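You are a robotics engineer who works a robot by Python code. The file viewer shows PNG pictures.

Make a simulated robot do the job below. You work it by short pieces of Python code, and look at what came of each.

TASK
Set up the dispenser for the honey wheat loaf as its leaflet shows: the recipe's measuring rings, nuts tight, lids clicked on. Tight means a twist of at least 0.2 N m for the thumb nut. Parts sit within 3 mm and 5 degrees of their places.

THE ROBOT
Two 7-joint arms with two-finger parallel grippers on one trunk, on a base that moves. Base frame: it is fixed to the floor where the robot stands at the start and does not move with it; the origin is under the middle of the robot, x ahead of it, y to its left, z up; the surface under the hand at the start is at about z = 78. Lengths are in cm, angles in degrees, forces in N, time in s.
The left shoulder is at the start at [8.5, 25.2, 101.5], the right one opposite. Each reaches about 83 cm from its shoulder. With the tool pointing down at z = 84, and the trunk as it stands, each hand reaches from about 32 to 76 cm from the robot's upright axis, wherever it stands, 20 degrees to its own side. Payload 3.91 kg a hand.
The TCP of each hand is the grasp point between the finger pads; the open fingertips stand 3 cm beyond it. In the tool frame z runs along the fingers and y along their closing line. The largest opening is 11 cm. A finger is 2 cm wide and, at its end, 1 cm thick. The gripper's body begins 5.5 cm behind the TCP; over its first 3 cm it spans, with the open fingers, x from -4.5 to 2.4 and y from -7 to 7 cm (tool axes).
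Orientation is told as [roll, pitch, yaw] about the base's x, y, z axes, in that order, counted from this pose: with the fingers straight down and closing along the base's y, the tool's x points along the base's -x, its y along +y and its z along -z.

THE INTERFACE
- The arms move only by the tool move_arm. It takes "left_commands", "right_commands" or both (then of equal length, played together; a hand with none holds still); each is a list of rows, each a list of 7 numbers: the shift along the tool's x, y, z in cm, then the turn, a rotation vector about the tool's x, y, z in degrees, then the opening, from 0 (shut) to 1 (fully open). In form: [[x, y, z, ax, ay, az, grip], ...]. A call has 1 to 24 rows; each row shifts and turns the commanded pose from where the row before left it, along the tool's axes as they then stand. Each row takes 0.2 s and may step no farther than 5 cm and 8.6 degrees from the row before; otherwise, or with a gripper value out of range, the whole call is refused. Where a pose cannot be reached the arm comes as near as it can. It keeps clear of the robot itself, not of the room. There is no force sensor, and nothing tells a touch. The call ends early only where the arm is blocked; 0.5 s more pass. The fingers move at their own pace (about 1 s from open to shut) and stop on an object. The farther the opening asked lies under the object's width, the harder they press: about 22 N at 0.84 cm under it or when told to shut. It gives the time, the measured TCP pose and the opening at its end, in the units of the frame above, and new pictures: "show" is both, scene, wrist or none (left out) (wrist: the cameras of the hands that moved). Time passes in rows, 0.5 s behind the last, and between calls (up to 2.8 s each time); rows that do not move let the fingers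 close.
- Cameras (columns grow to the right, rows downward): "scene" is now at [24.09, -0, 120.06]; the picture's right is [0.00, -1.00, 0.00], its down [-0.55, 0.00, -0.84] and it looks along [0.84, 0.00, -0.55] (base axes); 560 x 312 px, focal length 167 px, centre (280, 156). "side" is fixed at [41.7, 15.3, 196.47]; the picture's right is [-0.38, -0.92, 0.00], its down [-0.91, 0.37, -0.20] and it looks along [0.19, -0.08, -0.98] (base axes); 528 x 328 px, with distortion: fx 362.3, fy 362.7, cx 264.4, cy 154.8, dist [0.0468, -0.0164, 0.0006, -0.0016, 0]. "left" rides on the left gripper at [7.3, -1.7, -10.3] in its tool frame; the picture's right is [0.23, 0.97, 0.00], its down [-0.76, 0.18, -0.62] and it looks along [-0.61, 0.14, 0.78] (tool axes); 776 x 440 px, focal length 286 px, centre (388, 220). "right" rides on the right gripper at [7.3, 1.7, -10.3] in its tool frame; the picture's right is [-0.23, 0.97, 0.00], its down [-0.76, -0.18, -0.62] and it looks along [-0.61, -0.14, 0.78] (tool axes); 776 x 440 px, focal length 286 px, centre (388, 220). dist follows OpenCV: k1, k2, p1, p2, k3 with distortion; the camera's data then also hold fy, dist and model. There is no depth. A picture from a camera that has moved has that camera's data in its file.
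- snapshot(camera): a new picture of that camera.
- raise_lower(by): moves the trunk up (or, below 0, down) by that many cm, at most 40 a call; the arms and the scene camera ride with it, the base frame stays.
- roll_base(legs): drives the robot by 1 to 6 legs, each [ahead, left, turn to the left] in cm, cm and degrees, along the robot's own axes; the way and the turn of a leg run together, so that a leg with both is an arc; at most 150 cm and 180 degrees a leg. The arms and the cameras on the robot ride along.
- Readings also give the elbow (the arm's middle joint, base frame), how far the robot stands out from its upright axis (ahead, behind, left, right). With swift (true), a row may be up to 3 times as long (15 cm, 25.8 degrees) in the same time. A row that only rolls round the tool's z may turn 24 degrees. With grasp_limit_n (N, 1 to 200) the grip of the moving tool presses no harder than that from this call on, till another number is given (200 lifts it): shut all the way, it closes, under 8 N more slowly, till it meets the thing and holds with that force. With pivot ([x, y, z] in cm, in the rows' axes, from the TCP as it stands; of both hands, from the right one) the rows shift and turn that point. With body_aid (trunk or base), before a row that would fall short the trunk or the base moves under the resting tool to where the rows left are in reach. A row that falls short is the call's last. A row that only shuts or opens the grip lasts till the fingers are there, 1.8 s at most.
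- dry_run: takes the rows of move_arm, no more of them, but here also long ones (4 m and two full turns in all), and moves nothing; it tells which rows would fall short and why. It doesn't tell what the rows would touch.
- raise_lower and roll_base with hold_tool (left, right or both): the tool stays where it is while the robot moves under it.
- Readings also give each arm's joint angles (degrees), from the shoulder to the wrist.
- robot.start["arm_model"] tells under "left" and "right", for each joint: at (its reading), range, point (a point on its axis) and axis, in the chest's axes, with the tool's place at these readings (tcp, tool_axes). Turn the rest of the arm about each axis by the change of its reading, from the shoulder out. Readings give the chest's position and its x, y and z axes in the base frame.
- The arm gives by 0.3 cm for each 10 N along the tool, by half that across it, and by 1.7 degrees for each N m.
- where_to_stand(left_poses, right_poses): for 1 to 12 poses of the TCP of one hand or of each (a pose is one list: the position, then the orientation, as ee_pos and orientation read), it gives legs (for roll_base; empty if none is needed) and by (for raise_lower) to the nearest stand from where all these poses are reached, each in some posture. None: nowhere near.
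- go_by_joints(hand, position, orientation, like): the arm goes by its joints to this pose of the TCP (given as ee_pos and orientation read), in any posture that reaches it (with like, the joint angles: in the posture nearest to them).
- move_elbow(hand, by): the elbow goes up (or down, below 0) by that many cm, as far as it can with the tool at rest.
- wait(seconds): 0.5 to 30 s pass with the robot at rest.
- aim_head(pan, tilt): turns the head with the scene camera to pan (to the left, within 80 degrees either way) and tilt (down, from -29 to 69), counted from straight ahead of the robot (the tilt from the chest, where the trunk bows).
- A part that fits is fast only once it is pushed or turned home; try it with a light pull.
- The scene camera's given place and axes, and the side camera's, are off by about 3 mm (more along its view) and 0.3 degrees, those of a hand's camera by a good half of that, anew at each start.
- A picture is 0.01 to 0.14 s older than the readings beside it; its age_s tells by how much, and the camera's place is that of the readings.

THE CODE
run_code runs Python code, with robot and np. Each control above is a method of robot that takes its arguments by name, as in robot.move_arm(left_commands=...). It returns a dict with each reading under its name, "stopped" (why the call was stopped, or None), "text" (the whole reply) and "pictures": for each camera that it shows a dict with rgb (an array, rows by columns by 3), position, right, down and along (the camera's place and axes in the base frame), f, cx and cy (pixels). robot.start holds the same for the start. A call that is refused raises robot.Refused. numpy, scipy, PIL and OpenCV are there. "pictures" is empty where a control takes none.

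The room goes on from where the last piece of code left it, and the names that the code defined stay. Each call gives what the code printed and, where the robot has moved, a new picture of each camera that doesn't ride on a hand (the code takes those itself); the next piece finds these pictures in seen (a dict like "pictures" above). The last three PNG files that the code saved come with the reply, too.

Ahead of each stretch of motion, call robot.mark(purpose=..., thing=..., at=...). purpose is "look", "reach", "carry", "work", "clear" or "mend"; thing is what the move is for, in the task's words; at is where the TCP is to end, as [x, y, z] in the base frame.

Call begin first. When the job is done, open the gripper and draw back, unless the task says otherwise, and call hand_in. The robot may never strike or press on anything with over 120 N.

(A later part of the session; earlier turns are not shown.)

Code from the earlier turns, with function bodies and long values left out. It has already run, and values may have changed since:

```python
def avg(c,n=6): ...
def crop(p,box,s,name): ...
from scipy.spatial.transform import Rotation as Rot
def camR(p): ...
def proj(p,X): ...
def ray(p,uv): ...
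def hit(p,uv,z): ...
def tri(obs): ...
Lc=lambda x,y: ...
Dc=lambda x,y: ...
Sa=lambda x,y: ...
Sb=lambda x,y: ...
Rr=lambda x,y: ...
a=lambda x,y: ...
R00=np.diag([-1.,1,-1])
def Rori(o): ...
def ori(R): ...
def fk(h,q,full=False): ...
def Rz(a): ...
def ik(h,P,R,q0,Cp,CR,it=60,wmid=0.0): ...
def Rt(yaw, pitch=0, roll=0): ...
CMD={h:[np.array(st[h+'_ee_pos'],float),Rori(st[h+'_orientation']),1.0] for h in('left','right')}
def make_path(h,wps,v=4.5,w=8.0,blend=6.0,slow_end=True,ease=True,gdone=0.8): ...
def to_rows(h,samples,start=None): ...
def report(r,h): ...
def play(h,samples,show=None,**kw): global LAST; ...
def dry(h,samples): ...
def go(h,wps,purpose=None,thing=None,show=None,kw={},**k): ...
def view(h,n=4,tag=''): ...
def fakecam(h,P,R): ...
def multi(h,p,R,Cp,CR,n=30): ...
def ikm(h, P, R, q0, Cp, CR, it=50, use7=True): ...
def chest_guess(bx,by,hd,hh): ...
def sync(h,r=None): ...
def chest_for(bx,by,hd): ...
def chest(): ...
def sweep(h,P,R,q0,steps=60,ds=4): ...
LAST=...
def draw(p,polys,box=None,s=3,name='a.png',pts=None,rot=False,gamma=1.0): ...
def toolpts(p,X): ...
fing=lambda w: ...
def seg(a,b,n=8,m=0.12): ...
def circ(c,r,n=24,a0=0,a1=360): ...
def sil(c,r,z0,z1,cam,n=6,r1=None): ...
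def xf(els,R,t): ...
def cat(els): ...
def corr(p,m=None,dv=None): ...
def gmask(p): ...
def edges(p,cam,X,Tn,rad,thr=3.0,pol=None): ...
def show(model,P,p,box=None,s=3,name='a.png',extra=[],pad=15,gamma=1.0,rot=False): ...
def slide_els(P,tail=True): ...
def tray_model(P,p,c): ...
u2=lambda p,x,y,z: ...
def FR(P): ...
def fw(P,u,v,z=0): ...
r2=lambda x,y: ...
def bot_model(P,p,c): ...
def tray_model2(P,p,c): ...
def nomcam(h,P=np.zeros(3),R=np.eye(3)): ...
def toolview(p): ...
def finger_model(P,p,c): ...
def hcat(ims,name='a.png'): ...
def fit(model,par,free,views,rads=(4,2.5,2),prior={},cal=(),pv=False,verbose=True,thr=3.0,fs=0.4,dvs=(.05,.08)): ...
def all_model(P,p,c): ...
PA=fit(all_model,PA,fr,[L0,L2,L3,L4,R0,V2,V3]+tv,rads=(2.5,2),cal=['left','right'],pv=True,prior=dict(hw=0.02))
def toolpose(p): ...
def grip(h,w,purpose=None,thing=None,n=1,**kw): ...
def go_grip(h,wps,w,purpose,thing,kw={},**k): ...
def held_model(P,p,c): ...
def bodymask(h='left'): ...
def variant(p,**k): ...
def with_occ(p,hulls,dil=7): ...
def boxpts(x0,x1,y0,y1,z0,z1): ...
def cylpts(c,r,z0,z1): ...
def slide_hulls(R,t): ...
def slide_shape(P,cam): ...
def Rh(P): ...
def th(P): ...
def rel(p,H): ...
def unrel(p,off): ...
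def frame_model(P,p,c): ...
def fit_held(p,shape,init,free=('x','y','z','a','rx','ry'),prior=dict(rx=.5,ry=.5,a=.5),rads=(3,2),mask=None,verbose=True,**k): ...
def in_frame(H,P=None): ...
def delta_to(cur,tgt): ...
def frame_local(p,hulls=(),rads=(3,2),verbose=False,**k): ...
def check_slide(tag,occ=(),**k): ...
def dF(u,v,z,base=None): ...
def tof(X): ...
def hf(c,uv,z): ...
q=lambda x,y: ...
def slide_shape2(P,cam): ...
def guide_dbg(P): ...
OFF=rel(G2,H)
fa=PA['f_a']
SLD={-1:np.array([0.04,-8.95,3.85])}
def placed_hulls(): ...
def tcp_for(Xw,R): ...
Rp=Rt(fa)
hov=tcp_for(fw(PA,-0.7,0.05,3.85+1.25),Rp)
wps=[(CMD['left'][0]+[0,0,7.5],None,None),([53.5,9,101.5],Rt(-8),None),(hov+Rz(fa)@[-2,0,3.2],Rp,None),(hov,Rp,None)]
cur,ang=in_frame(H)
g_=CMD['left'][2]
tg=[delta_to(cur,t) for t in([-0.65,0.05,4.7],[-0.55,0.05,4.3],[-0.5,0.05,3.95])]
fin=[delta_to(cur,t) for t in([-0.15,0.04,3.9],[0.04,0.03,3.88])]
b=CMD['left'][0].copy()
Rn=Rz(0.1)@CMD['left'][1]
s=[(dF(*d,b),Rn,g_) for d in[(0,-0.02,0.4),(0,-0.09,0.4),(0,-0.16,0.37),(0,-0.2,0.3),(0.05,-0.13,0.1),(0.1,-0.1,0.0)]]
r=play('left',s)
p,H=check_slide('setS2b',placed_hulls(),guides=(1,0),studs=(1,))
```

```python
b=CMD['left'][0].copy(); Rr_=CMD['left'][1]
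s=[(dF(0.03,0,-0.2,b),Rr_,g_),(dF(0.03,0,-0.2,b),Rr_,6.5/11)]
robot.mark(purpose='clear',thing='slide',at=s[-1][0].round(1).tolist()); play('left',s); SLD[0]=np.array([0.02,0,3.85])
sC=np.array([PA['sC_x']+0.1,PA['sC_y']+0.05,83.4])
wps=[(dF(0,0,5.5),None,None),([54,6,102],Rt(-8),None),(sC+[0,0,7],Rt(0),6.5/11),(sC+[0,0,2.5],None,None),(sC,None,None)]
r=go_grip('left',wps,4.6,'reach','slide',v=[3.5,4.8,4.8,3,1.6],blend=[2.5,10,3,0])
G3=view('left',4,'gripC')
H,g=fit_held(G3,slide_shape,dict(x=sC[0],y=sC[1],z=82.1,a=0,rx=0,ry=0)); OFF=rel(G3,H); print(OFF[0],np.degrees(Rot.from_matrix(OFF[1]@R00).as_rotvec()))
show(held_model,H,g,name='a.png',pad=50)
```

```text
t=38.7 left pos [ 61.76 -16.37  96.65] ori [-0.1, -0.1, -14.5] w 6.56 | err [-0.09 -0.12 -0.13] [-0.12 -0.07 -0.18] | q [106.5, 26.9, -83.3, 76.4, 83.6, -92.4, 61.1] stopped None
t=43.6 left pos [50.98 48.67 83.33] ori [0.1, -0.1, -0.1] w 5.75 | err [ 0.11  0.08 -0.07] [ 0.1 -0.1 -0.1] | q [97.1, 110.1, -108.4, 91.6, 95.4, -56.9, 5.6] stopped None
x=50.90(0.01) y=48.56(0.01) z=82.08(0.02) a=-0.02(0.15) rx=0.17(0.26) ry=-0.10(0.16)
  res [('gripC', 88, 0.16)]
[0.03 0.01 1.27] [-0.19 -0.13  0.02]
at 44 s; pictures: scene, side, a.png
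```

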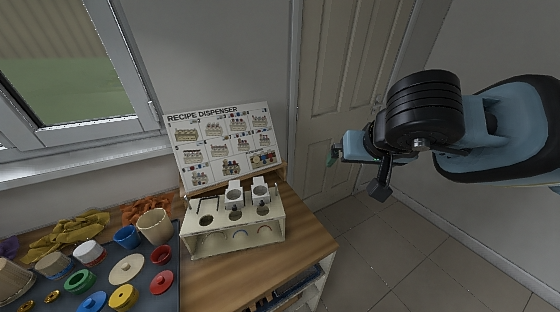

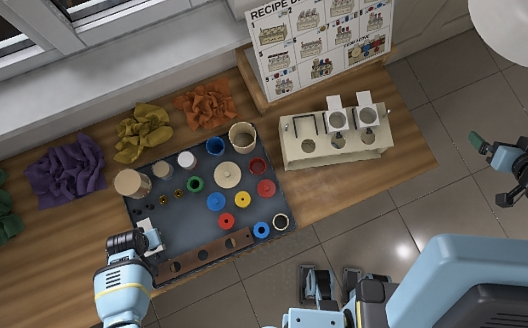

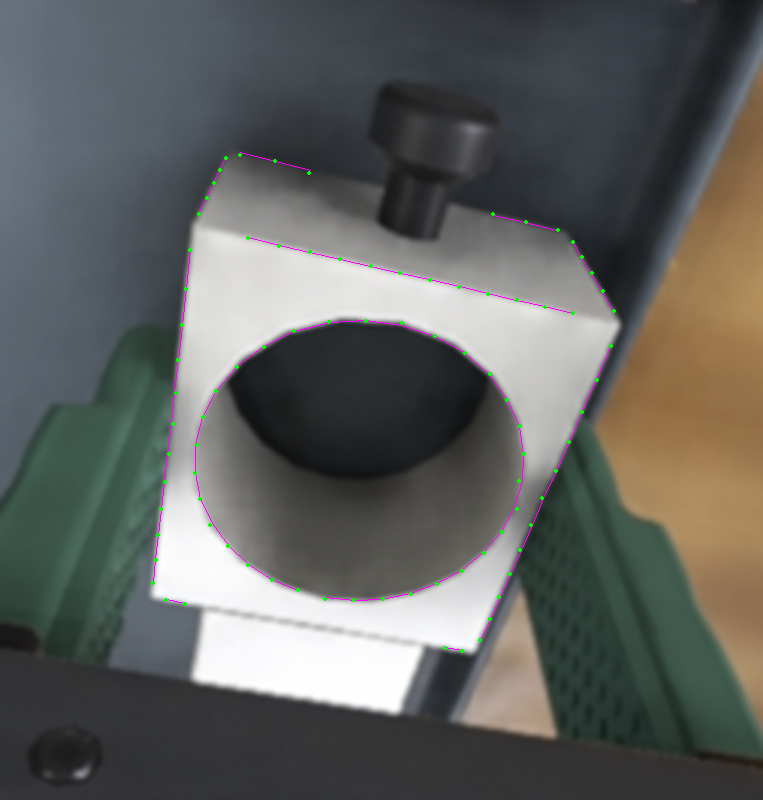

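```python
Rp=Rt(fa+0.1); hov=tcp_for(fw(PA,-0.6,9.08,3.85+1.05),Rp)
wps=[(CMD['left'][0]+[0,0,7.5],None,None),(fw(PA,-12,22,10.2),Rt(-8),None),(fw(PA,-4,9.1,9.5),Rp,None),(hov,Rp,None)]
r=go('left',wps,'carry','slide',v=[3.5,4.8,4.5,2.0],blend=[4,8,2.5])
p,H=check_slide('hovS1',placed_hulls(),guides=(1,),studs=(1,))
```

```text
t=47.7 left pos [63.61 -7.39 97.79] ori [-0.3, -0.1, -14.3] w 5.74 | err [ 0.04 -0.05  0.04] [-0.32 -0.02 -0.13] | q [106.0, 41.1, -81.0, 86.8, 84.7, -93.9, 57.5] stopped None

  res [('hovS1', 44, 0.21)]
  dv [[0.01, 0.1, -0.1, -0.0, -0.06, 0.11]]
x=63.38(0.01) y=-7.28(0.01) z=96.58(0.02) a=-14.39(0.15) rx=-0.15(0.26) ry=-0.35(0.15)
  res [('hovS1', 86, 0.16)]
in frame (array([-0.77,  9.08,  5.  ]), array([-0.15, -0.35, -0.12])) rel [0.03 0.02 1.28]
at 48 s; pictures: scene, side, a.png
```

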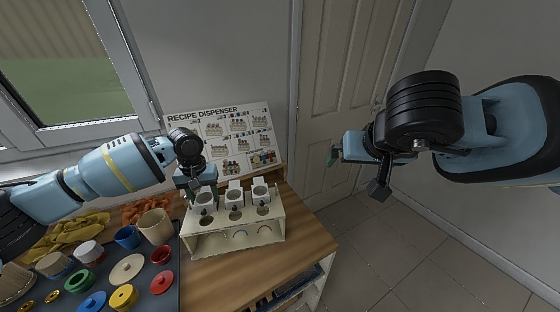

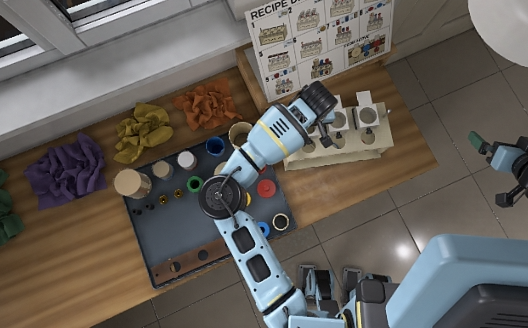

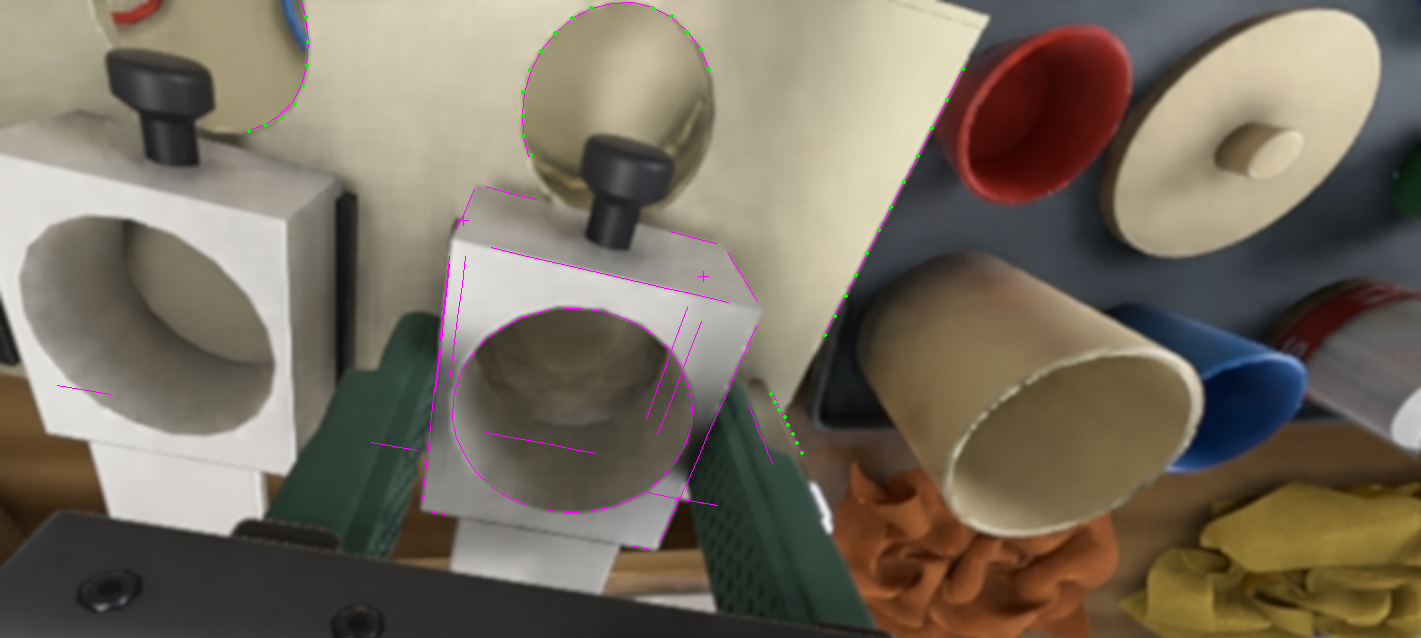

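```python
cur,ang=in_frame(H); Rn=Rz(0.1)@CMD['left'][1]; g_=CMD['left'][2]
tg=[delta_to(cur,t) for t in([-0.7,9.08,4.6],[-0.68,9.04,4.36],[-0.65,8.96,4.33],[-0.62,8.89,4.28],[-0.58,8.96,4.05],[-0.5,8.99,3.92])]; fin=[delta_to(cur,t) for t in([-0.15,9.0,3.87],[0.04,9.0,3.85])]
robot.mark(purpose='carry',thing='slide',at=fin[-1].round(1).tolist())
r=play('left',[(t,Rn,g_) for t in tg])
if r['left_ee_pos'][2]-CMD['left'][0][2]<0.22: play('left',[(t,Rn,g_) for t in fin])
p,H=check_slide('setS1',placed_hulls(),guides=(1,),studs=(1,))
```

```text
t=49.3 left pos [63.64 -7.64 96.63] ori [-0.1, -0.1, -14.1] w 5.74 | err [-0.17 -0.14 -0.04] [-0.12 -0.07 -0.03] | q [104.9, 40.5, -81.4, 85.7, 83.8, -92.9, 57.1] stopped None
t=50.5 left pos [64.3  -7.74 96.65] ori [-0.2, 0.0, -14.1] w 5.74 | err [-0.03 -0.12  0.05] [-0.19  0.05 -0.03] | q [104.9, 40.0, -81.3, 84.1, 83.8, -92.8, 55.9] stopped None

  res [('setS1', 32, 0.15)]
  dv [[-0.0, -0.01, -0.15, 0.04, 0.01, 0.02]]
x=64.22(0.01) y=-7.50(0.01) z=95.35(0.02) a=-14.19(0.15) rx=-0.07(0.27) ry=-0.31(0.16)
  res [('setS1', 86, 0.17)]
in frame (array([0.1 , 9.07, 3.77]), array([-0.07, -0.31,  0.08])) rel [0.04 0.02 1.27]
at 51 s; pictures: scene, side, a.png
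```

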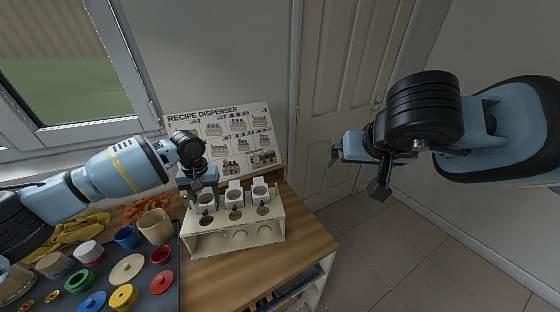

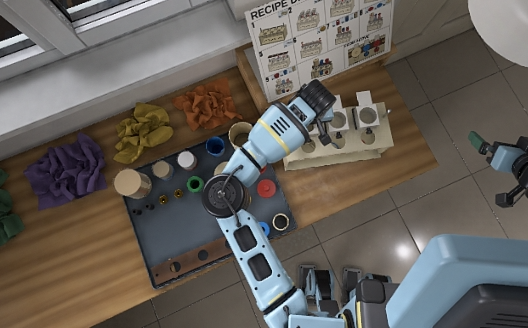

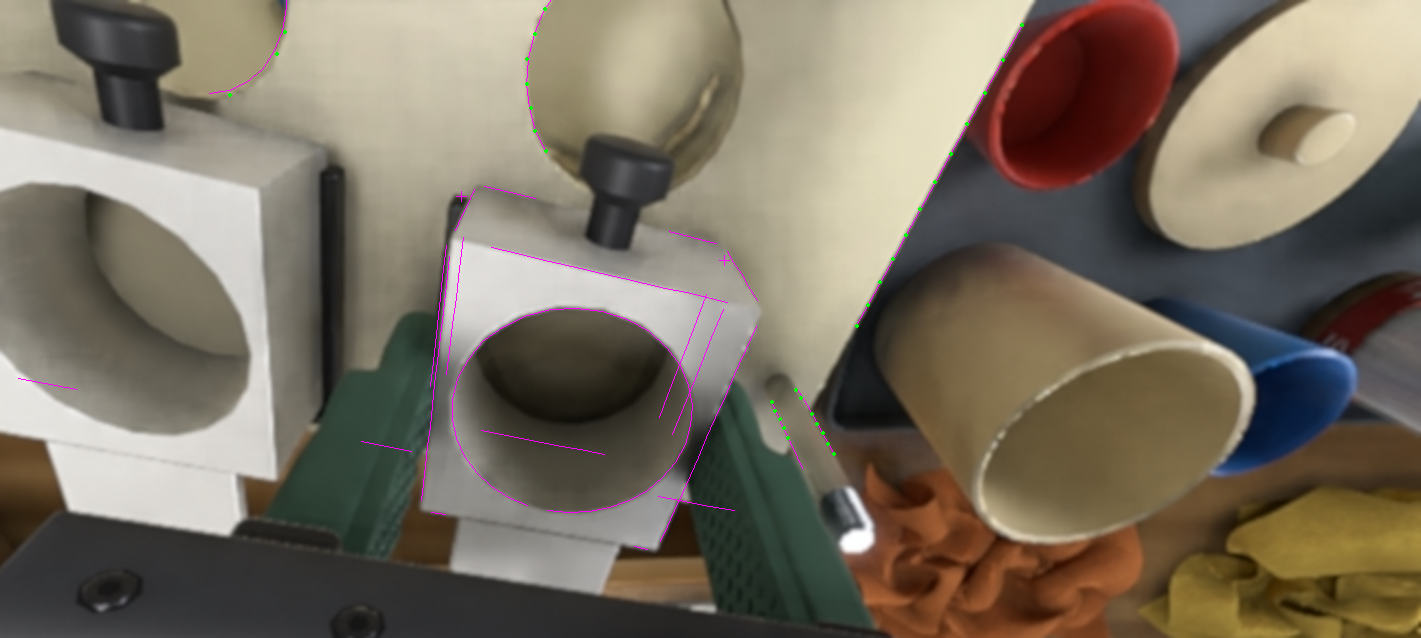

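```python
b=CMD['left'][0].copy(); Rr_=CMD['left'][1]
s=[(dF(-0.03,0,0,b),Rr_,6.4/11)]
robot.mark(purpose='clear',thing='slide',at=s[-1][0].round(1).tolist()); play('left',s); SLD[1]=np.array([0.07,9.05,3.82])
t=np.array([PA['rred_x']+0.05,PA['rred_y'],82.25-1.0+3])
wps=[(dF(0,0,5.3),None,None),(fw(PA,-8,13,10.3),Rt(-10),None),(t+[0,0,7],Rt(0),None),(t+[0,0,2.2],None,None),(t,None,None)]
r=go_grip('left',wps,3.8,'reach','red measuring ring',v=[3.5,4.5,4.8,3,1.6],blend=[2.5,6,3,0])
def ring_shape(P,cam):
    a=np.degrees(np.arctan2(cam[1],cam[0])); R,h=P['r_R'],P['r_h']
    return [circ([0,0,0],R,20,a+110,a+250),circ([0,0,0],P['r_in'],20),circ([0,0,-h],R,16,a-62,a+62)]+sil([0,0],R,-h,-0.6,cam,8)
G4=view('left',4,'gripRed'); PA['r_h']=3.85; PA['r_in']=0.6
H,g=fit_held(G4,ring_shape,dict(x=t[0],y=t[1],z=82.25,a=0,rx=0,ry=0),free=('x','y','z','rx','ry','r_R','r_h','r_in'),prior=dict(rx=.3,ry=.3,z=0.1),rads=(4,2,2)); OFF=rel(G4,H); print(OFF[0],np.degrees(Rot.from_matrix(OFF[1]@R00).as_rotvec()))
show(held_model,H,g,name='a.png',pad=50)
```

```text
t=51.2 left pos [64.21 -7.44 96.48] ori [0.2, -0.1, -14.1] w 6.42 | err [-0.09  0.17 -0.12] [ 0.17 -0.15 -0.03] | q [105.0, 40.1, -81.4, 84.4, 83.5, -93.1, 56.2] stopped None
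t=54.9 left pos [48.09 25.13 84.32] ori [-0.2, 0.1, -0.3] w 4.92 | err [-0.04  0.08  0.07] [-0.2  0.1 -0.3] | q [88.2, 98.6, -97.9, 125.4, 73.5, -62.2, 56.9] stopped None
x=48.14(0.06) y=25.15(0.02) z=82.25(0.10) rx=0.20(0.20) ry=0.36(0.25) r_R=2.50(0.02) r_h=3.89(0.08) r_in=0.60(0.01)
  res [('gripRed', 72, 0.18)]
[-0.09  0.02  2.05] [-0.42  0.3  -0.3 ]
at 55 s; pictures: scene, side, a.png
```

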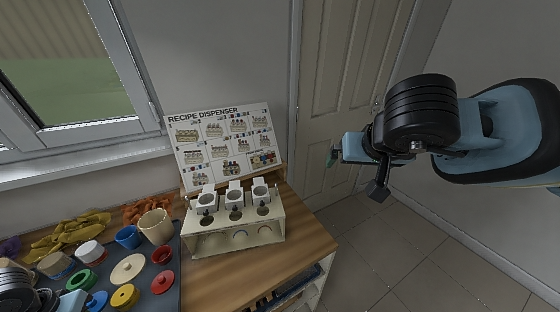

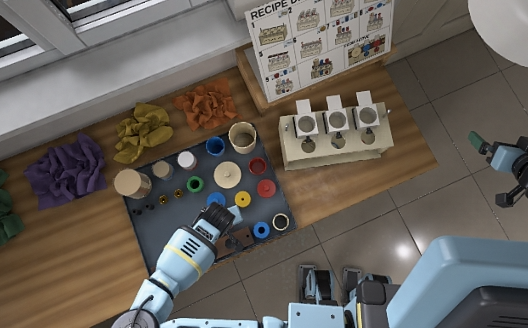

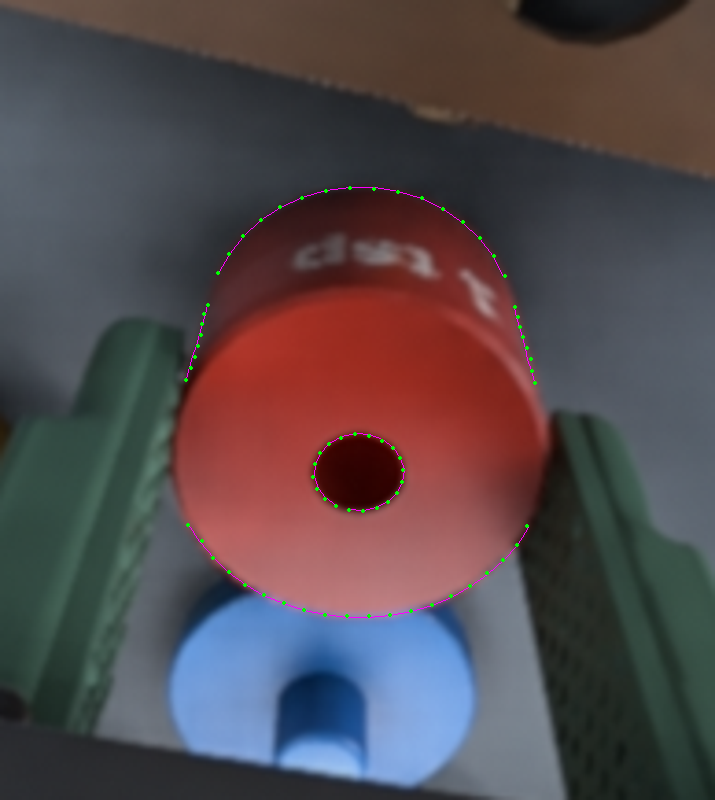

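```python
PA['r_R']=2.5;PA['r_h']=3.89
def pt_tool(loc): return OFF[0]+OFF[1]@np.array(loc,float)
def tcp_at(Xw,R,loc): return np.array(Xw)-R@pt_tool(loc)
def placed_model(P,p,c):
    R,t=FR(PA); e=[]
    for k in p['tg']:
        w,f,b=PA['s_hw'],PA['s_f'],PA['s_b']
        els=[seg([-f,-w,0],[-f,w,0],12),seg([-f,-w,0],[b,-w,0],10,0.05),seg([-f,w,0],[b,w,0],10,0.05)]
        if k not in p.get('filled',()): els+=[circ([0,0,0],PA['s_r'],32)]
        e+=xf(els,R@Rz(P['a%d'%k]),t+R@np.array([P['u%d'%k],P['v%d'%k],P['zs']]))
    return e
def ring_hulls(H): return [cylpts([0,0],2.5,-3.9,0)@Rh(H).T+th(H)]
RINGS=[]
def check_ring(tag,k,init=None):
    p=view('left',5,tag); H0=unrel(p,OFF)
    frame_local(p,placed_hulls()+ring_hulls(H0),guides=(),studs=(1,-1),back=False,verbose=True)
    H,g=fit_held(p,ring_shape,unrel(p,OFF),free=('x','y','z','rx','ry'),prior=dict(rx=.4,ry=.4))
    q=with_occ(variant(p,tg=[j for j in(1,0,-1) if abs(j-k)<=1],filled=RINGS),ring_hulls(H),5)
    P={'zs':3.85}
    for j in SLD: P.update({'u%d'%j:SLD[j][0],'v%d'%j:SLD[j][1],'a%d'%j:0})
    P=fit(placed_model,P,['zs']+[a+str(j) for j in q['tg'] for a in'uva'],[q],rads=(3,2),prior={'zs':0.03,**{'a%d'%j:0.3 for j in SLD}})
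    top,ang=in_frame(H); bot=tof(th(H)+Rh(H)@[0,0,-PA['r_h']]); hole=np.array([P['u%d'%k],P['v%d'%k],P['zs']])
    print('ring bottom',bot,'top',top,'ang',ang,'hole',hole,'rel',rel(p,H)[0])
    show(placed_model,P,q,(150,0,700,290),2.4,'a.png',extra=[e[0] for e in held_model(H,g,corr(g))]); return p,H,bot,hole
Rp=Rt(fa,-4); hov=tcp_at(fw(PA,SLD[-1][0]-0.1,SLD[-1][1],3.85+0.9),Rp,[0,0,-3.89])
wps=[(CMD['left'][0]+[0,0,7],None,None),(fw(PA,-11,16,11.5),Rt(-8),None),(hov+Rz(fa)@[-2,0.5,3],Rp,None),(hov,Rp,None)]
r=go('left',wps,'carry','red measuring ring',v=[3.5,4.8,4.8,2.0],blend=[4,9,2.5])
p,H,bot,hole=check_ring('hovRed',-1)
```

```text
t=58.6 left pos [ 59.77 -24.97 102.21] ori [0.2, 3.8, -14.5] w 4.91 | err [-0.18  0.09 -0.04] [ 0.14 -0.24 -0.25] | q [112.0, 9.7, -80.7, 56.3, 87.4, -99.4, 58.8] stopped None

  res [('hovRed', 76, 0.19)]
  dv [[-0.05, 0.05, -0.12, 0.02, 0.04, 0.01]]
x=59.73(0.02) y=-24.87(0.01) z=100.21(0.04) rx=0.56(0.25) ry=4.50(0.27)
  res [('hovRed', 67, 0.3)]
zs=3.80(0.03) u0=-0.05(0.01) v0=0.01(0.02) a0=-0.15(0.25) u-1=-0.00(0.01) v-1=-8.98(0.01) a-1=-0.04(0.25)
  res [('hovRed', 81, 0.33)]
ring bottom [-0.28 -8.82  4.75] top [ 0.03 -8.86  8.63] ang [0.56 4.5  0.09] hole [-0.   -8.98  3.8 ] rel [-0.14  0.03  2.12]
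at 59 s; pictures: scene, side, a.png
```

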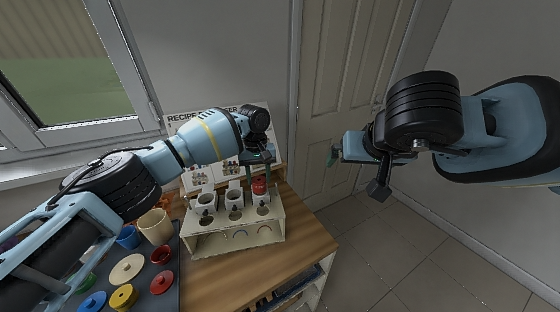

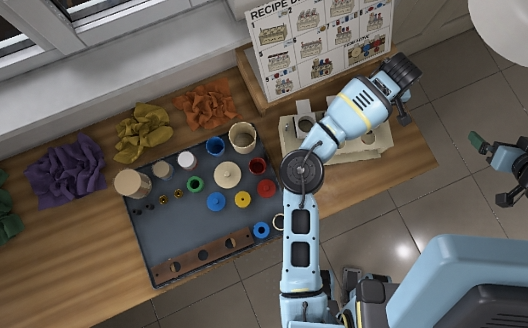

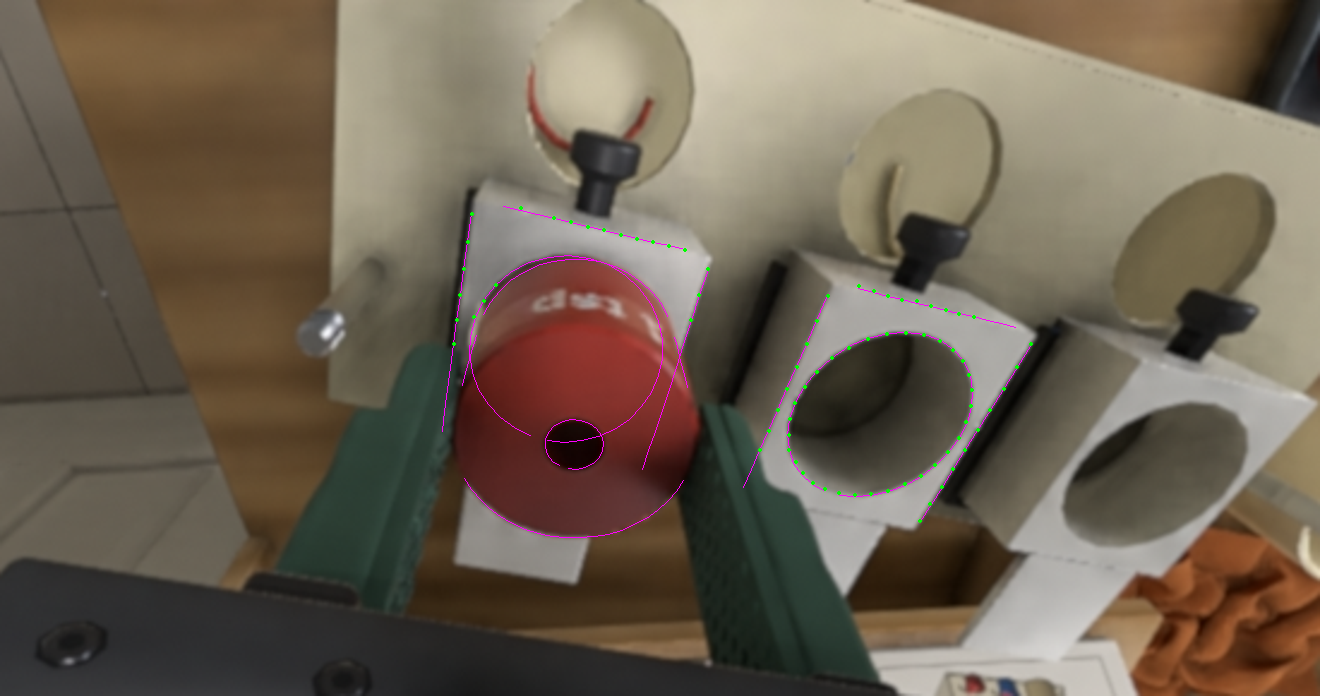

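```python
def part_rows(p,H,loc,targets,g=None):
    """targets: (frame pos of local point, (roll about u, pitch about v) wanted of the part)"""
    Pt,Rtool=toolpose(p); X=th(H)+Rh(H)@np.array(loc,float); ob=Rtool.T@(X-Pt); RF,tF=FR(PA)
    ax=RF.T@Rh(H)[:,2]; out=[]; P0,R0_=p['cmd']
    for pos,(rx,ry) in targets:
        want=Rot.from_euler('xy',[rx,ry],degrees=True).apply([0,0,1]); w=np.cross(ax,want); D=Rot.from_rotvec(RF@w).as_matrix()
        out.append((P0+(RF@np.array(pos,float)+tF-X)+(Rtool-D@Rtool)@ob,D@R0_,CMD['left'][2] if g is None else g))
    return out
def zerr(): return LAST['left_ee_pos'][2]-CMD['left'][0][2]
def insert_ring(p,H,hole,name,zend=1.05):
    u,v,z=hole
    A=part_rows(p,H,[0,0,-PA['r_h']],[([u-0.14,v,z+0.45],(0,4.5)),([u-0.1,v,z+0.08],(0,4.5)),([u-0.04,v,z-0.25],(0,4)),([u-0.02,v,z-0.6],(0,2.8))])
    B=part_rows(p,H,[0,0,-PA['r_h']],[([u,v,z-1.1],(0,1.2)),([u,v,z-1.8],(0,0)),([u,v,zend+0.35],(0,0)),([u,v,zend],(0,0))])
    robot.mark(purpose='carry',thing=name,at=B[-1][0].round(1).tolist()); play('left',A)
    if zerr()<0.25: play('left',B)
    return B
B=insert_ring(p,H,hole,'red measuring ring')
p=view('left',4,'inRed'); H,g=fit_held(p,ring_shape,unrel(p,OFF),free=('x','y','z'),verbose=False); print(in_frame(H),rel(p,H)[0])
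draw(corr(p),[],(230,30,600,290),3.5,'a.png',gamma=0.8)
```

```text
t=59.9 left pos [ 59.93 -24.93 100.75] ori [-0.6, 2.6, -14.5] w 4.91 | err [-0.07  0.24  0.04] [ 0.03  0.3  -0.23] | q [110.3, 10.6, -80.8, 58.0, 86.0, -97.0, 59.3] stopped None
t=61.1 left pos [ 59.6  -24.97  98.48] ori [-0.8, -0.7, -14.5] w 4.91 | err [-0.13  0.13 -0.08] [-0.29 -0.14 -0.22] | q [109.1, 12.5, -83.5, 63.2, 84.1, -92.6, 62.5] stopped None
(array([ 0.19, -9.04,  4.57]), array([-0.25, -0.27,  0.05])) [-0.18  0.02  2.21]
at 61 s; pictures: scene, side, a.png
```

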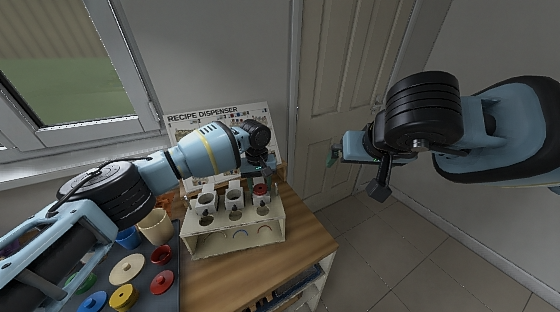

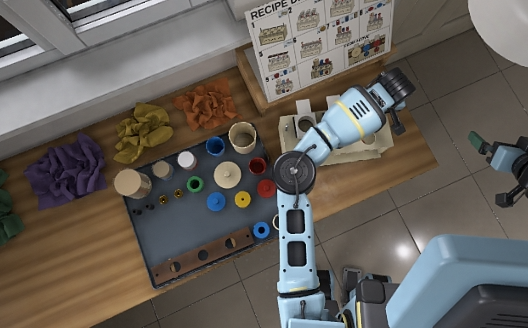

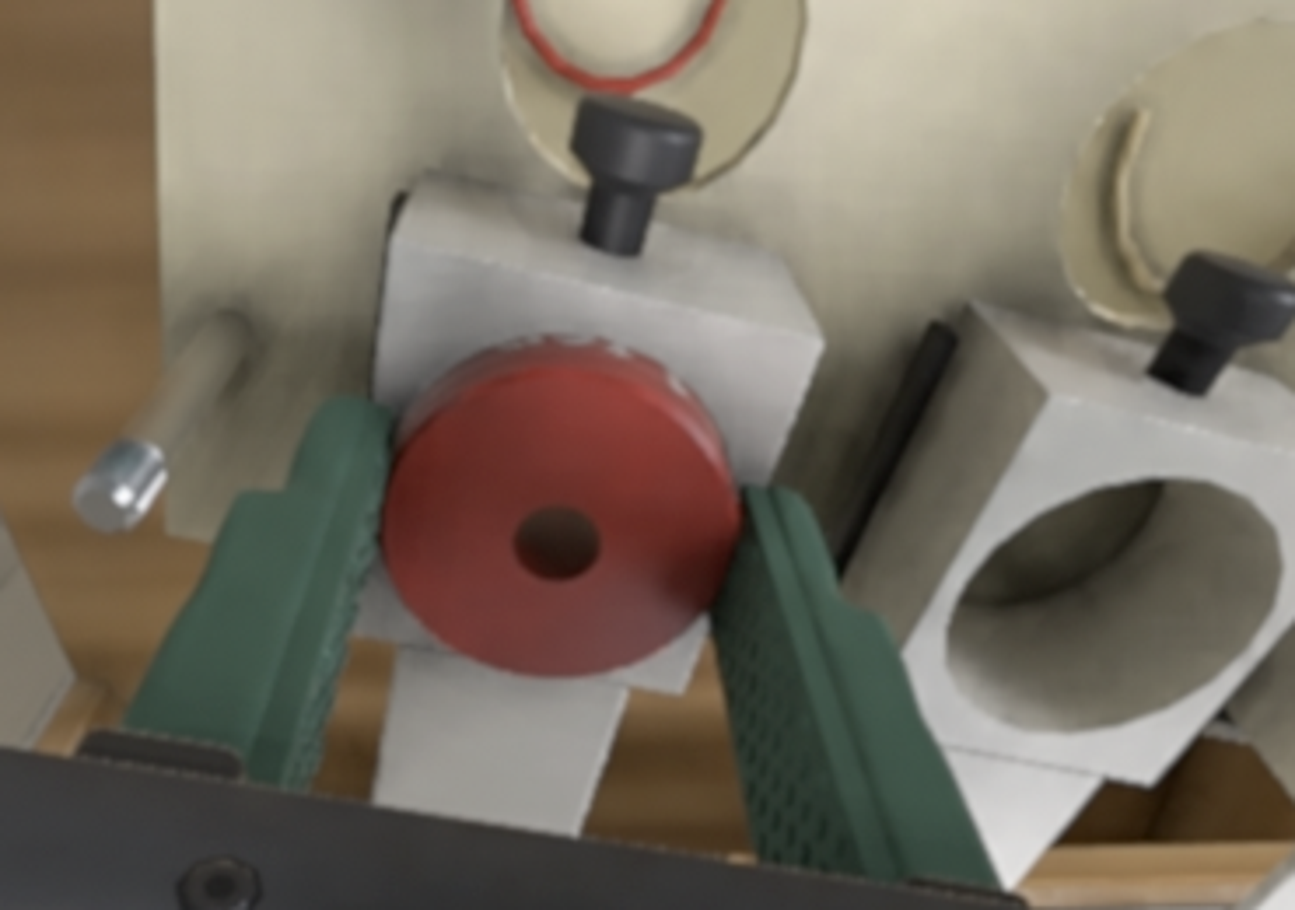

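```python
grip('left',5.8,'clear','red measuring ring'); RINGS.append(-1)
p=view('left',4,'relRed'); draw(corr(p),[],(280,60,520,260),4,'a.png',gamma=0.8)
t=np.array([PA['rblue_x']+0.05,PA['rblue_y']+0.05,82.25-1.0+2.9])
wps=[(dF(0,0,4),None,None),(fw(PA,-9,8,10),Rt(-22),None),(t+[1,0,5.5],Rt(-38),6.0/11),(t+[0,0,2.2],None,None),(t,None,None)]
s=make_path('left',wps,v=[3.5,4.8,4.8,3,1.6],blend=[2.5,8,3,0]); dry('left',s)
```

```text
t=61.6 left pos [ 59.6  -24.97  98.48] ori [-0.8, -0.7, -14.5] w 5.8 | err [-0.13  0.13 -0.08] [-0.29 -0.14 -0.22] | q [109.1, 12.5, -83.5, 63.2, 84.0, -92.6, 62.5] stopped None
15 rows; every row is in reach
at 62 s; pictures: scene, side, a.png
```

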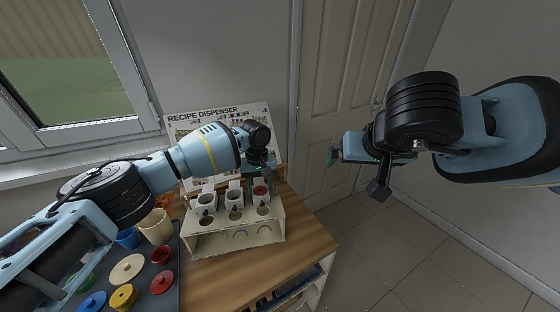

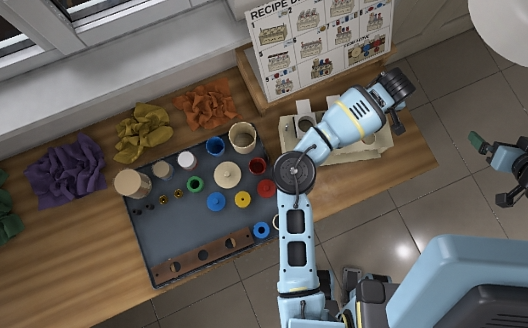

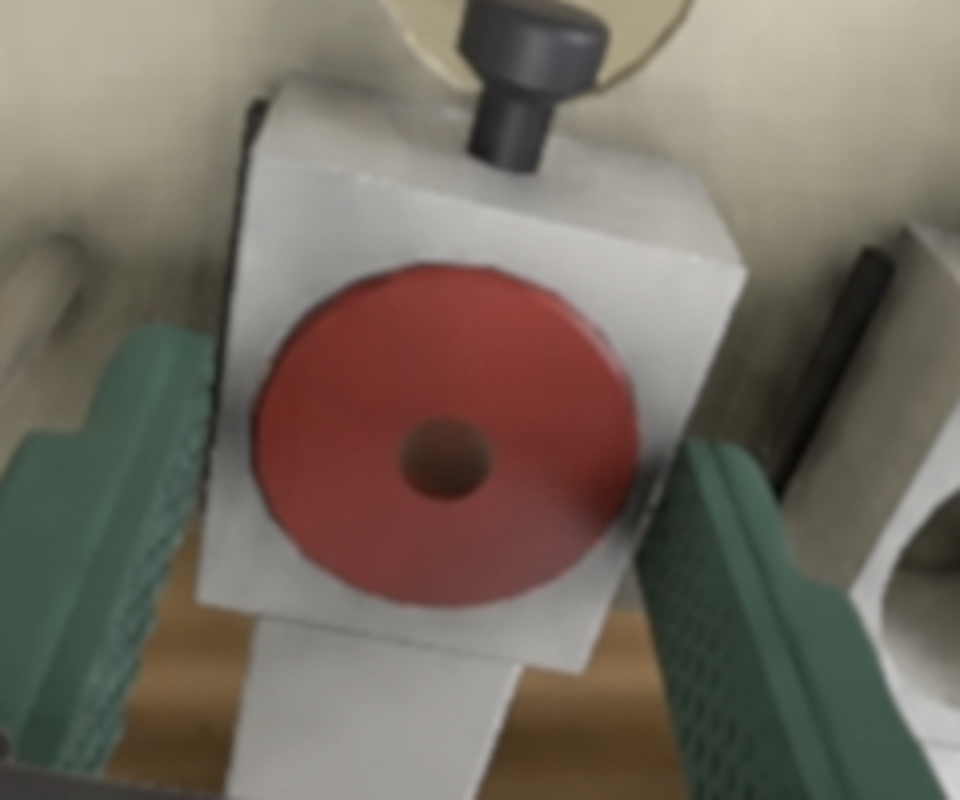

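```python
r=go_grip('left',wps,3.8,'reach','blue measuring ring',v=[3.5,4.8,4.8,3,1.6],blend=[2.5,8,3,0])
G5=view('left',4,'gripBlue'); PA['r_in']=1.02
H,g=fit_held(G5,ring_shape,dict(x=t[0],y=t[1],z=82.25,a=0,rx=0,ry=0),free=('x','y','z','rx','ry','r_in'),prior=dict(rx=.3,ry=.3,z=0.1),rads=(4,2,2)); OFF=rel(G5,H); print(OFF[0],np.degrees(Rot.from_matrix(OFF[1]@R00).as_rotvec()))
PA['r_in']=H['r_in']
show(held_model,H,g,name='a.png',pad=60,rot=True)
```

```text
t=65.4 left pos [41.36 16.21 84.13] ori [-0.1, 0.1, -38.2] w 4.88 | err [-0.1   0.14 -0.02] [-0.02  0.14 -0.2 ] | q [80.7, 89.1, -93.2, 140.6, 61.2, -68.8, 45.4] stopped None
x=41.50(0.02) y=15.93(0.01) z=82.32(0.03) rx=0.25(0.23) ry=0.25(0.23) r_in=1.07(0.01)
  res [('gripBlue', 68, 0.29)]
[-0.16  0.02  1.82] [ -0.27   0.13 -38.16]
at 65 s; pictures: scene, side, a.png
```

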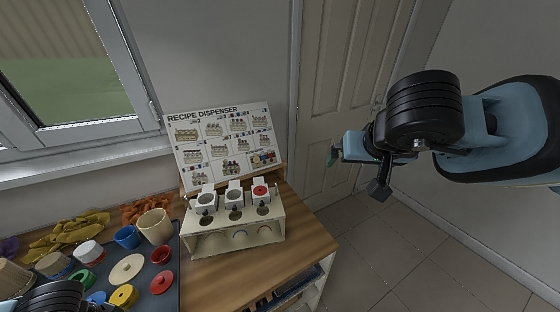

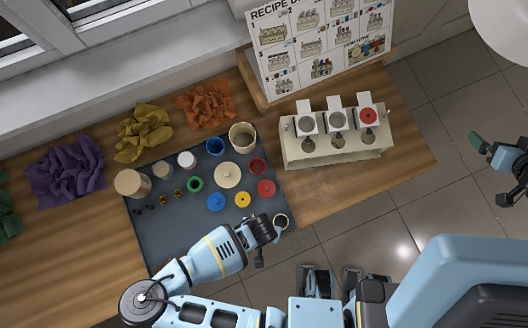

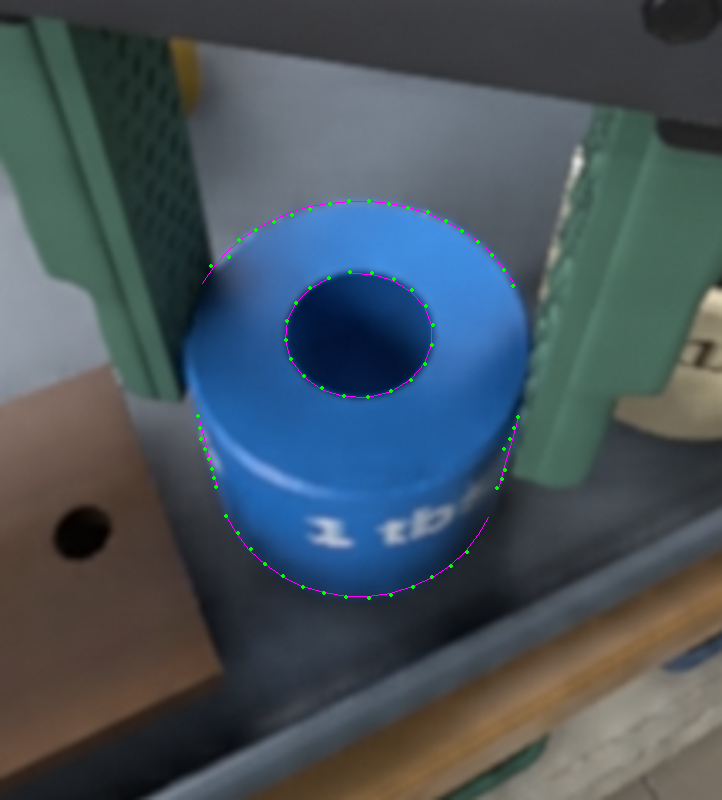

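```python
SLD[-1][:2]=[0.0,-8.98]; SLD[0][:2]=[-0.05,0.01]
Rp=Rt(fa,-4); hov=tcp_at(fw(PA,SLD[0][0]-0.05,SLD[0][1]-0.05,3.85+0.9),Rp,[0,0,-3.89])
wps=[(CMD['left'][0]+[0.8,0,6.5],None,None),(fw(PA,-13,14,10.5),Rt(-22),None),(hov+Rz(fa)@[-2.5,0.5,2.8],Rp,None),(hov,Rp,None)]
s=make_path('left',wps,v=[3.5,4.8,4.8,2.0],blend=[2.5,7,2.5]); r=dry('left',s)
assert 'every row' in r['text']
robot.mark(purpose='carry',thing='blue measuring ring',at=hov.round(1).tolist()); play('left',s)
p,H,bot,hole=check_ring('hovBlue',0)
```

```text
14 rows; every row is in reach
t=68.6 left pos [ 61.92 -16.49 102.  ] ori [-0.1, 4.1, -14.4] w 4.88 | err [-0.1  -0.11 -0.03] [-0.07  0.12 -0.13] | q [110.7, 24.8, -80.2, 71.3, 88.8, -99.9, 58.8] stopped None

  res [('hovBlue', 77, 0.23)]
  dv [[0.05, -0.03, -0.16, 0.04, -0.07, 0.15]]
x=61.88(0.02) y=-16.37(0.01) z=100.29(0.03) rx=3.17(0.28) ry=3.79(0.30)
  res [('hovBlue', 71, 0.47)]
zs=3.78(0.03) u1=0.03(0.01) v1=9.04(0.02) a1=0.02(0.24) u0=-0.05(0.02) v0=-0.00(0.02) a0=-0.04(0.27) u-1=-0.07(0.01) v-1=-8.97(0.02) a-1=-0.14(0.21)
  res [('hovBlue', 106, 0.29)]
ring bottom [-0.31 -0.09  4.83] top [ 0.03 -0.1   8.71] ang [ 3.17  3.79 38.09] hole [-0.05 -0.    3.78] rel [-0.09  0.01  1.74]
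at 69 s; pictures: scene, side, a.png
```

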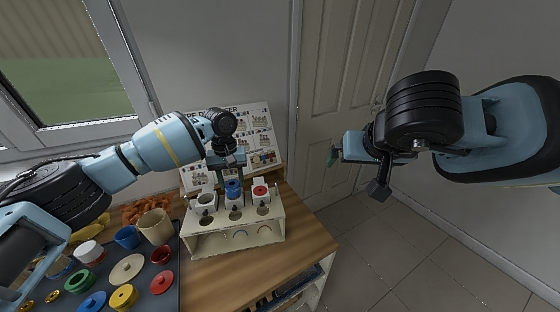

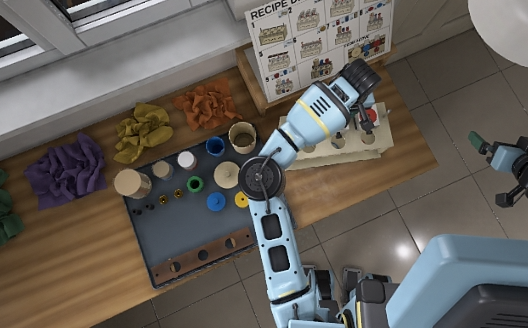

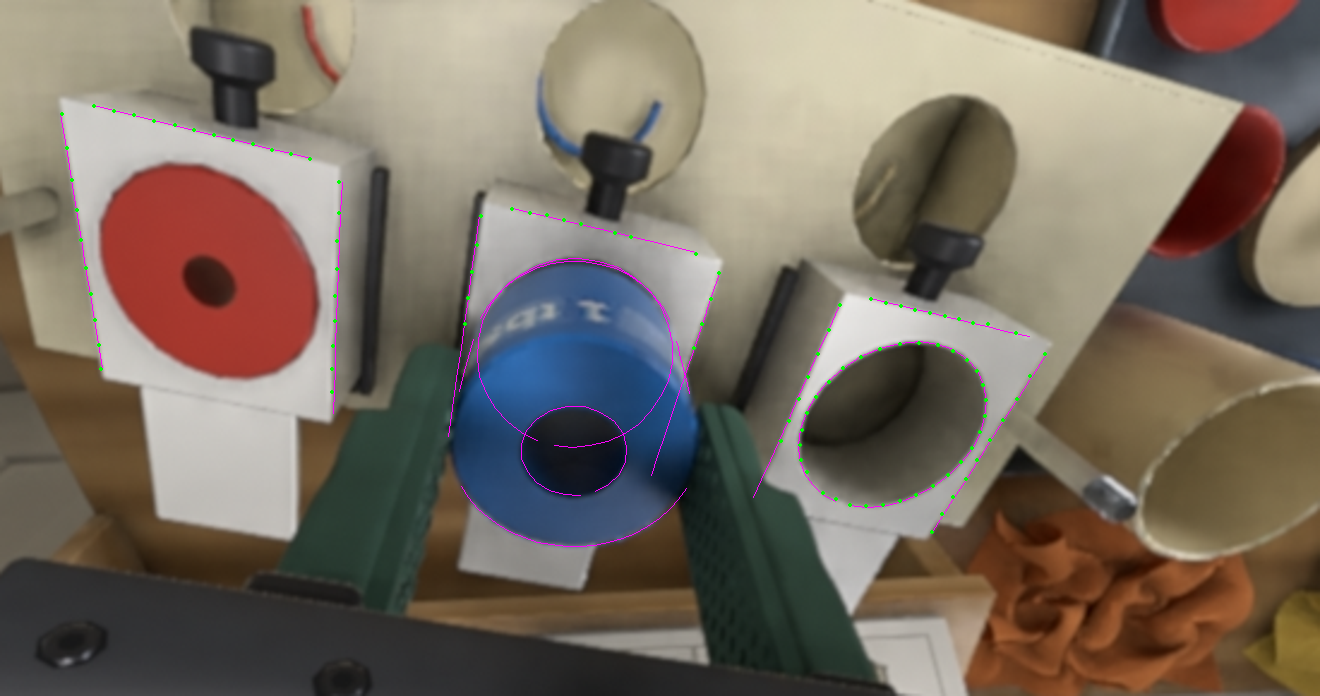

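```python
H=unrel(p,OFF); print(tof(th(H)+Rh(H)@[0,0,-3.89]))
B=insert_ring(p,H,hole,'blue measuring ring',zend=(3-OFF[0][2])+0.1)
if zerr()<0.25 and np.allclose(CMD['left'][0],B[-1][0]):
    grip('left',5.8,'clear','blue measuring ring'); RINGS.append(0)
p=view('left',4,'relBlue'); draw(corr(p),[],(230,30,600,290),3,'a.png',gamma=0.8)
t=np.array([PA['rcream_x']+0.05,PA['rcream_y']-0.05,82.25-1.0+2.95])
wps=[(dF(0,0,4),None,None),(fw(PA,-12,12,8),Rt(-14),None),(t+[1,0,5.5],Rt(-14),6.2/11),(t+[0,0,2.2],None,None),(t,None,None)]
s=make_path('left',wps,v=[3.5,4.8,4.8,3,1.6],blend=[2.5,8,3,0]); dry('left',s)
```

```text
[-0.2  -0.08  4.75]
t=69.9 left pos [ 61.99 -16.33 100.42] ori [-0.3, 2.7, -14.4] w 4.88 | err [-0.04 -0.05 -0.05] [-0.07  0.17 -0.13] | q [109.2, 25.8, -80.5, 73.3, 87.1, -97.8, 59.5] stopped None
t=71.1 left pos [ 61.82 -16.22  98.39] ori [-0.4, -0.2, -14.3] w 4.88 | err [ 0.04 -0.   -0.18] [-0.19  0.09 -0.03] | q [108.1, 27.5, -82.7, 77.3, 84.9, -93.7, 61.6] stopped None
t=71.7 left pos [ 61.82 -16.22  98.39] ori [-0.4, -0.2, -14.3] w 5.75 | err [ 0.04 -0.   -0.18] [-0.19  0.09 -0.03] | q [108.1, 27.5, -82.7, 77.3, 84.9, -93.7, 61.6] stopped None
13 rows; every row is in reach
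at 72 s; pictures: scene, side, a.png
```

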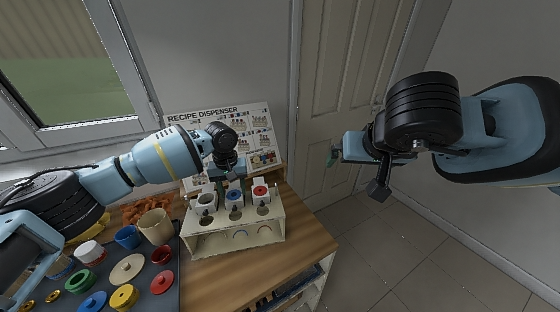

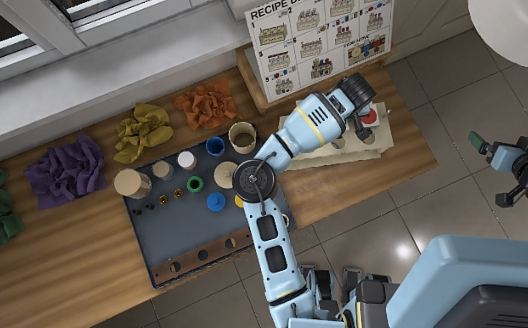

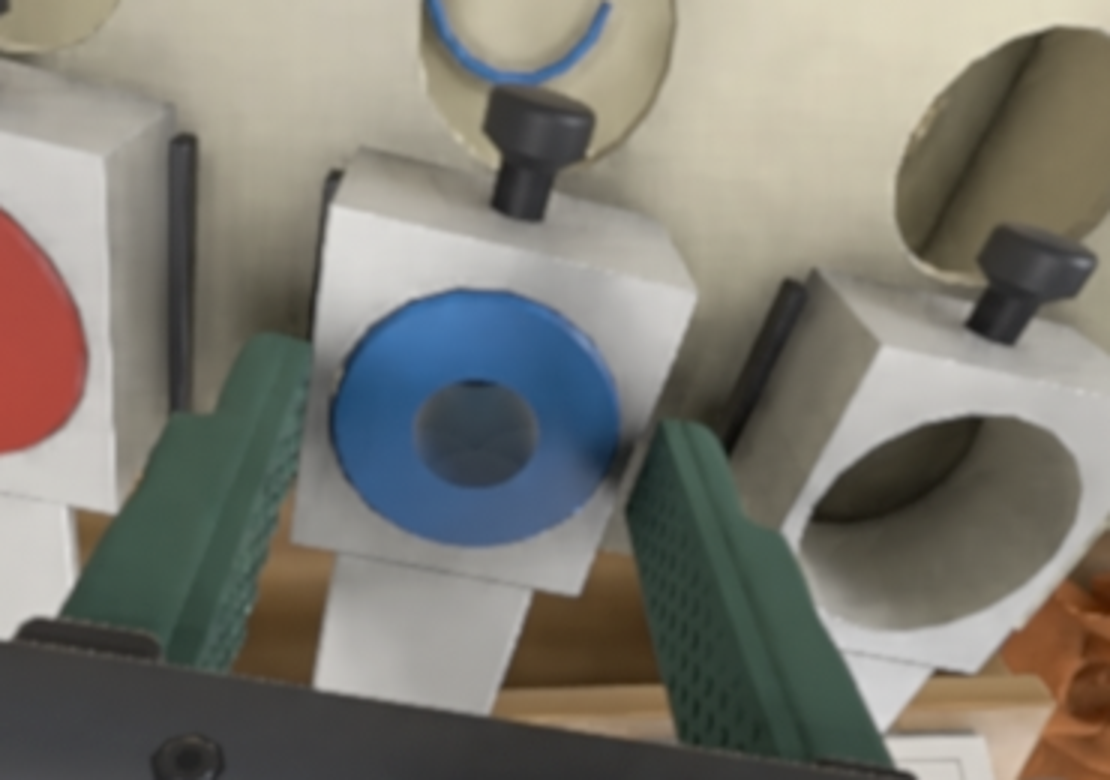

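```python
r=go_grip('left',wps,3.8,'reach','cream measuring ring',v=[3.5,4.8,4.8,3,1.6],blend=[2.5,8,3,0])
G6=view('left',4,'gripCream'); PA['r_in']=2.08
H,g=fit_held(G6,ring_shape,dict(x=t[0],y=t[1],z=82.27,a=-14,rx=0,ry=0),free=('x','y','z','rx','ry','r_in'),prior=dict(rx=.3,ry=.3,z=0.08),rads=(3,2,1.5)); OFF=rel(G6,H); print(OFF[0],np.degrees(Rot.from_matrix(OFF[1]@R00).as_rotvec()))
PA['r_in']=H['r_in']
show(held_model,H,g,name='a.png',pad=40,rot=True)
```

```text
t=75.2 left pos [41.46  9.66 84.23] ori [0.0, -0.1, -14.1] w 4.8 | err [-0.04  0.18  0.03] [-0.02 -0.1  -0.1 ] | q [84.1, 75.3, -92.7, 139.5, 61.4, -76.4, 80.4] stopped None
x=41.42(0.02) y=9.59(0.01) z=82.29(0.03) rx=-0.06(0.22) ry=0.27(0.24) r_in=2.15(0.01)
  res [('gripCream', 67, 0.22)]
[0.03 0.02 1.9 ] [ 0.16  0.3  -0.08]
at 75 s; pictures: scene, side, a.png
```

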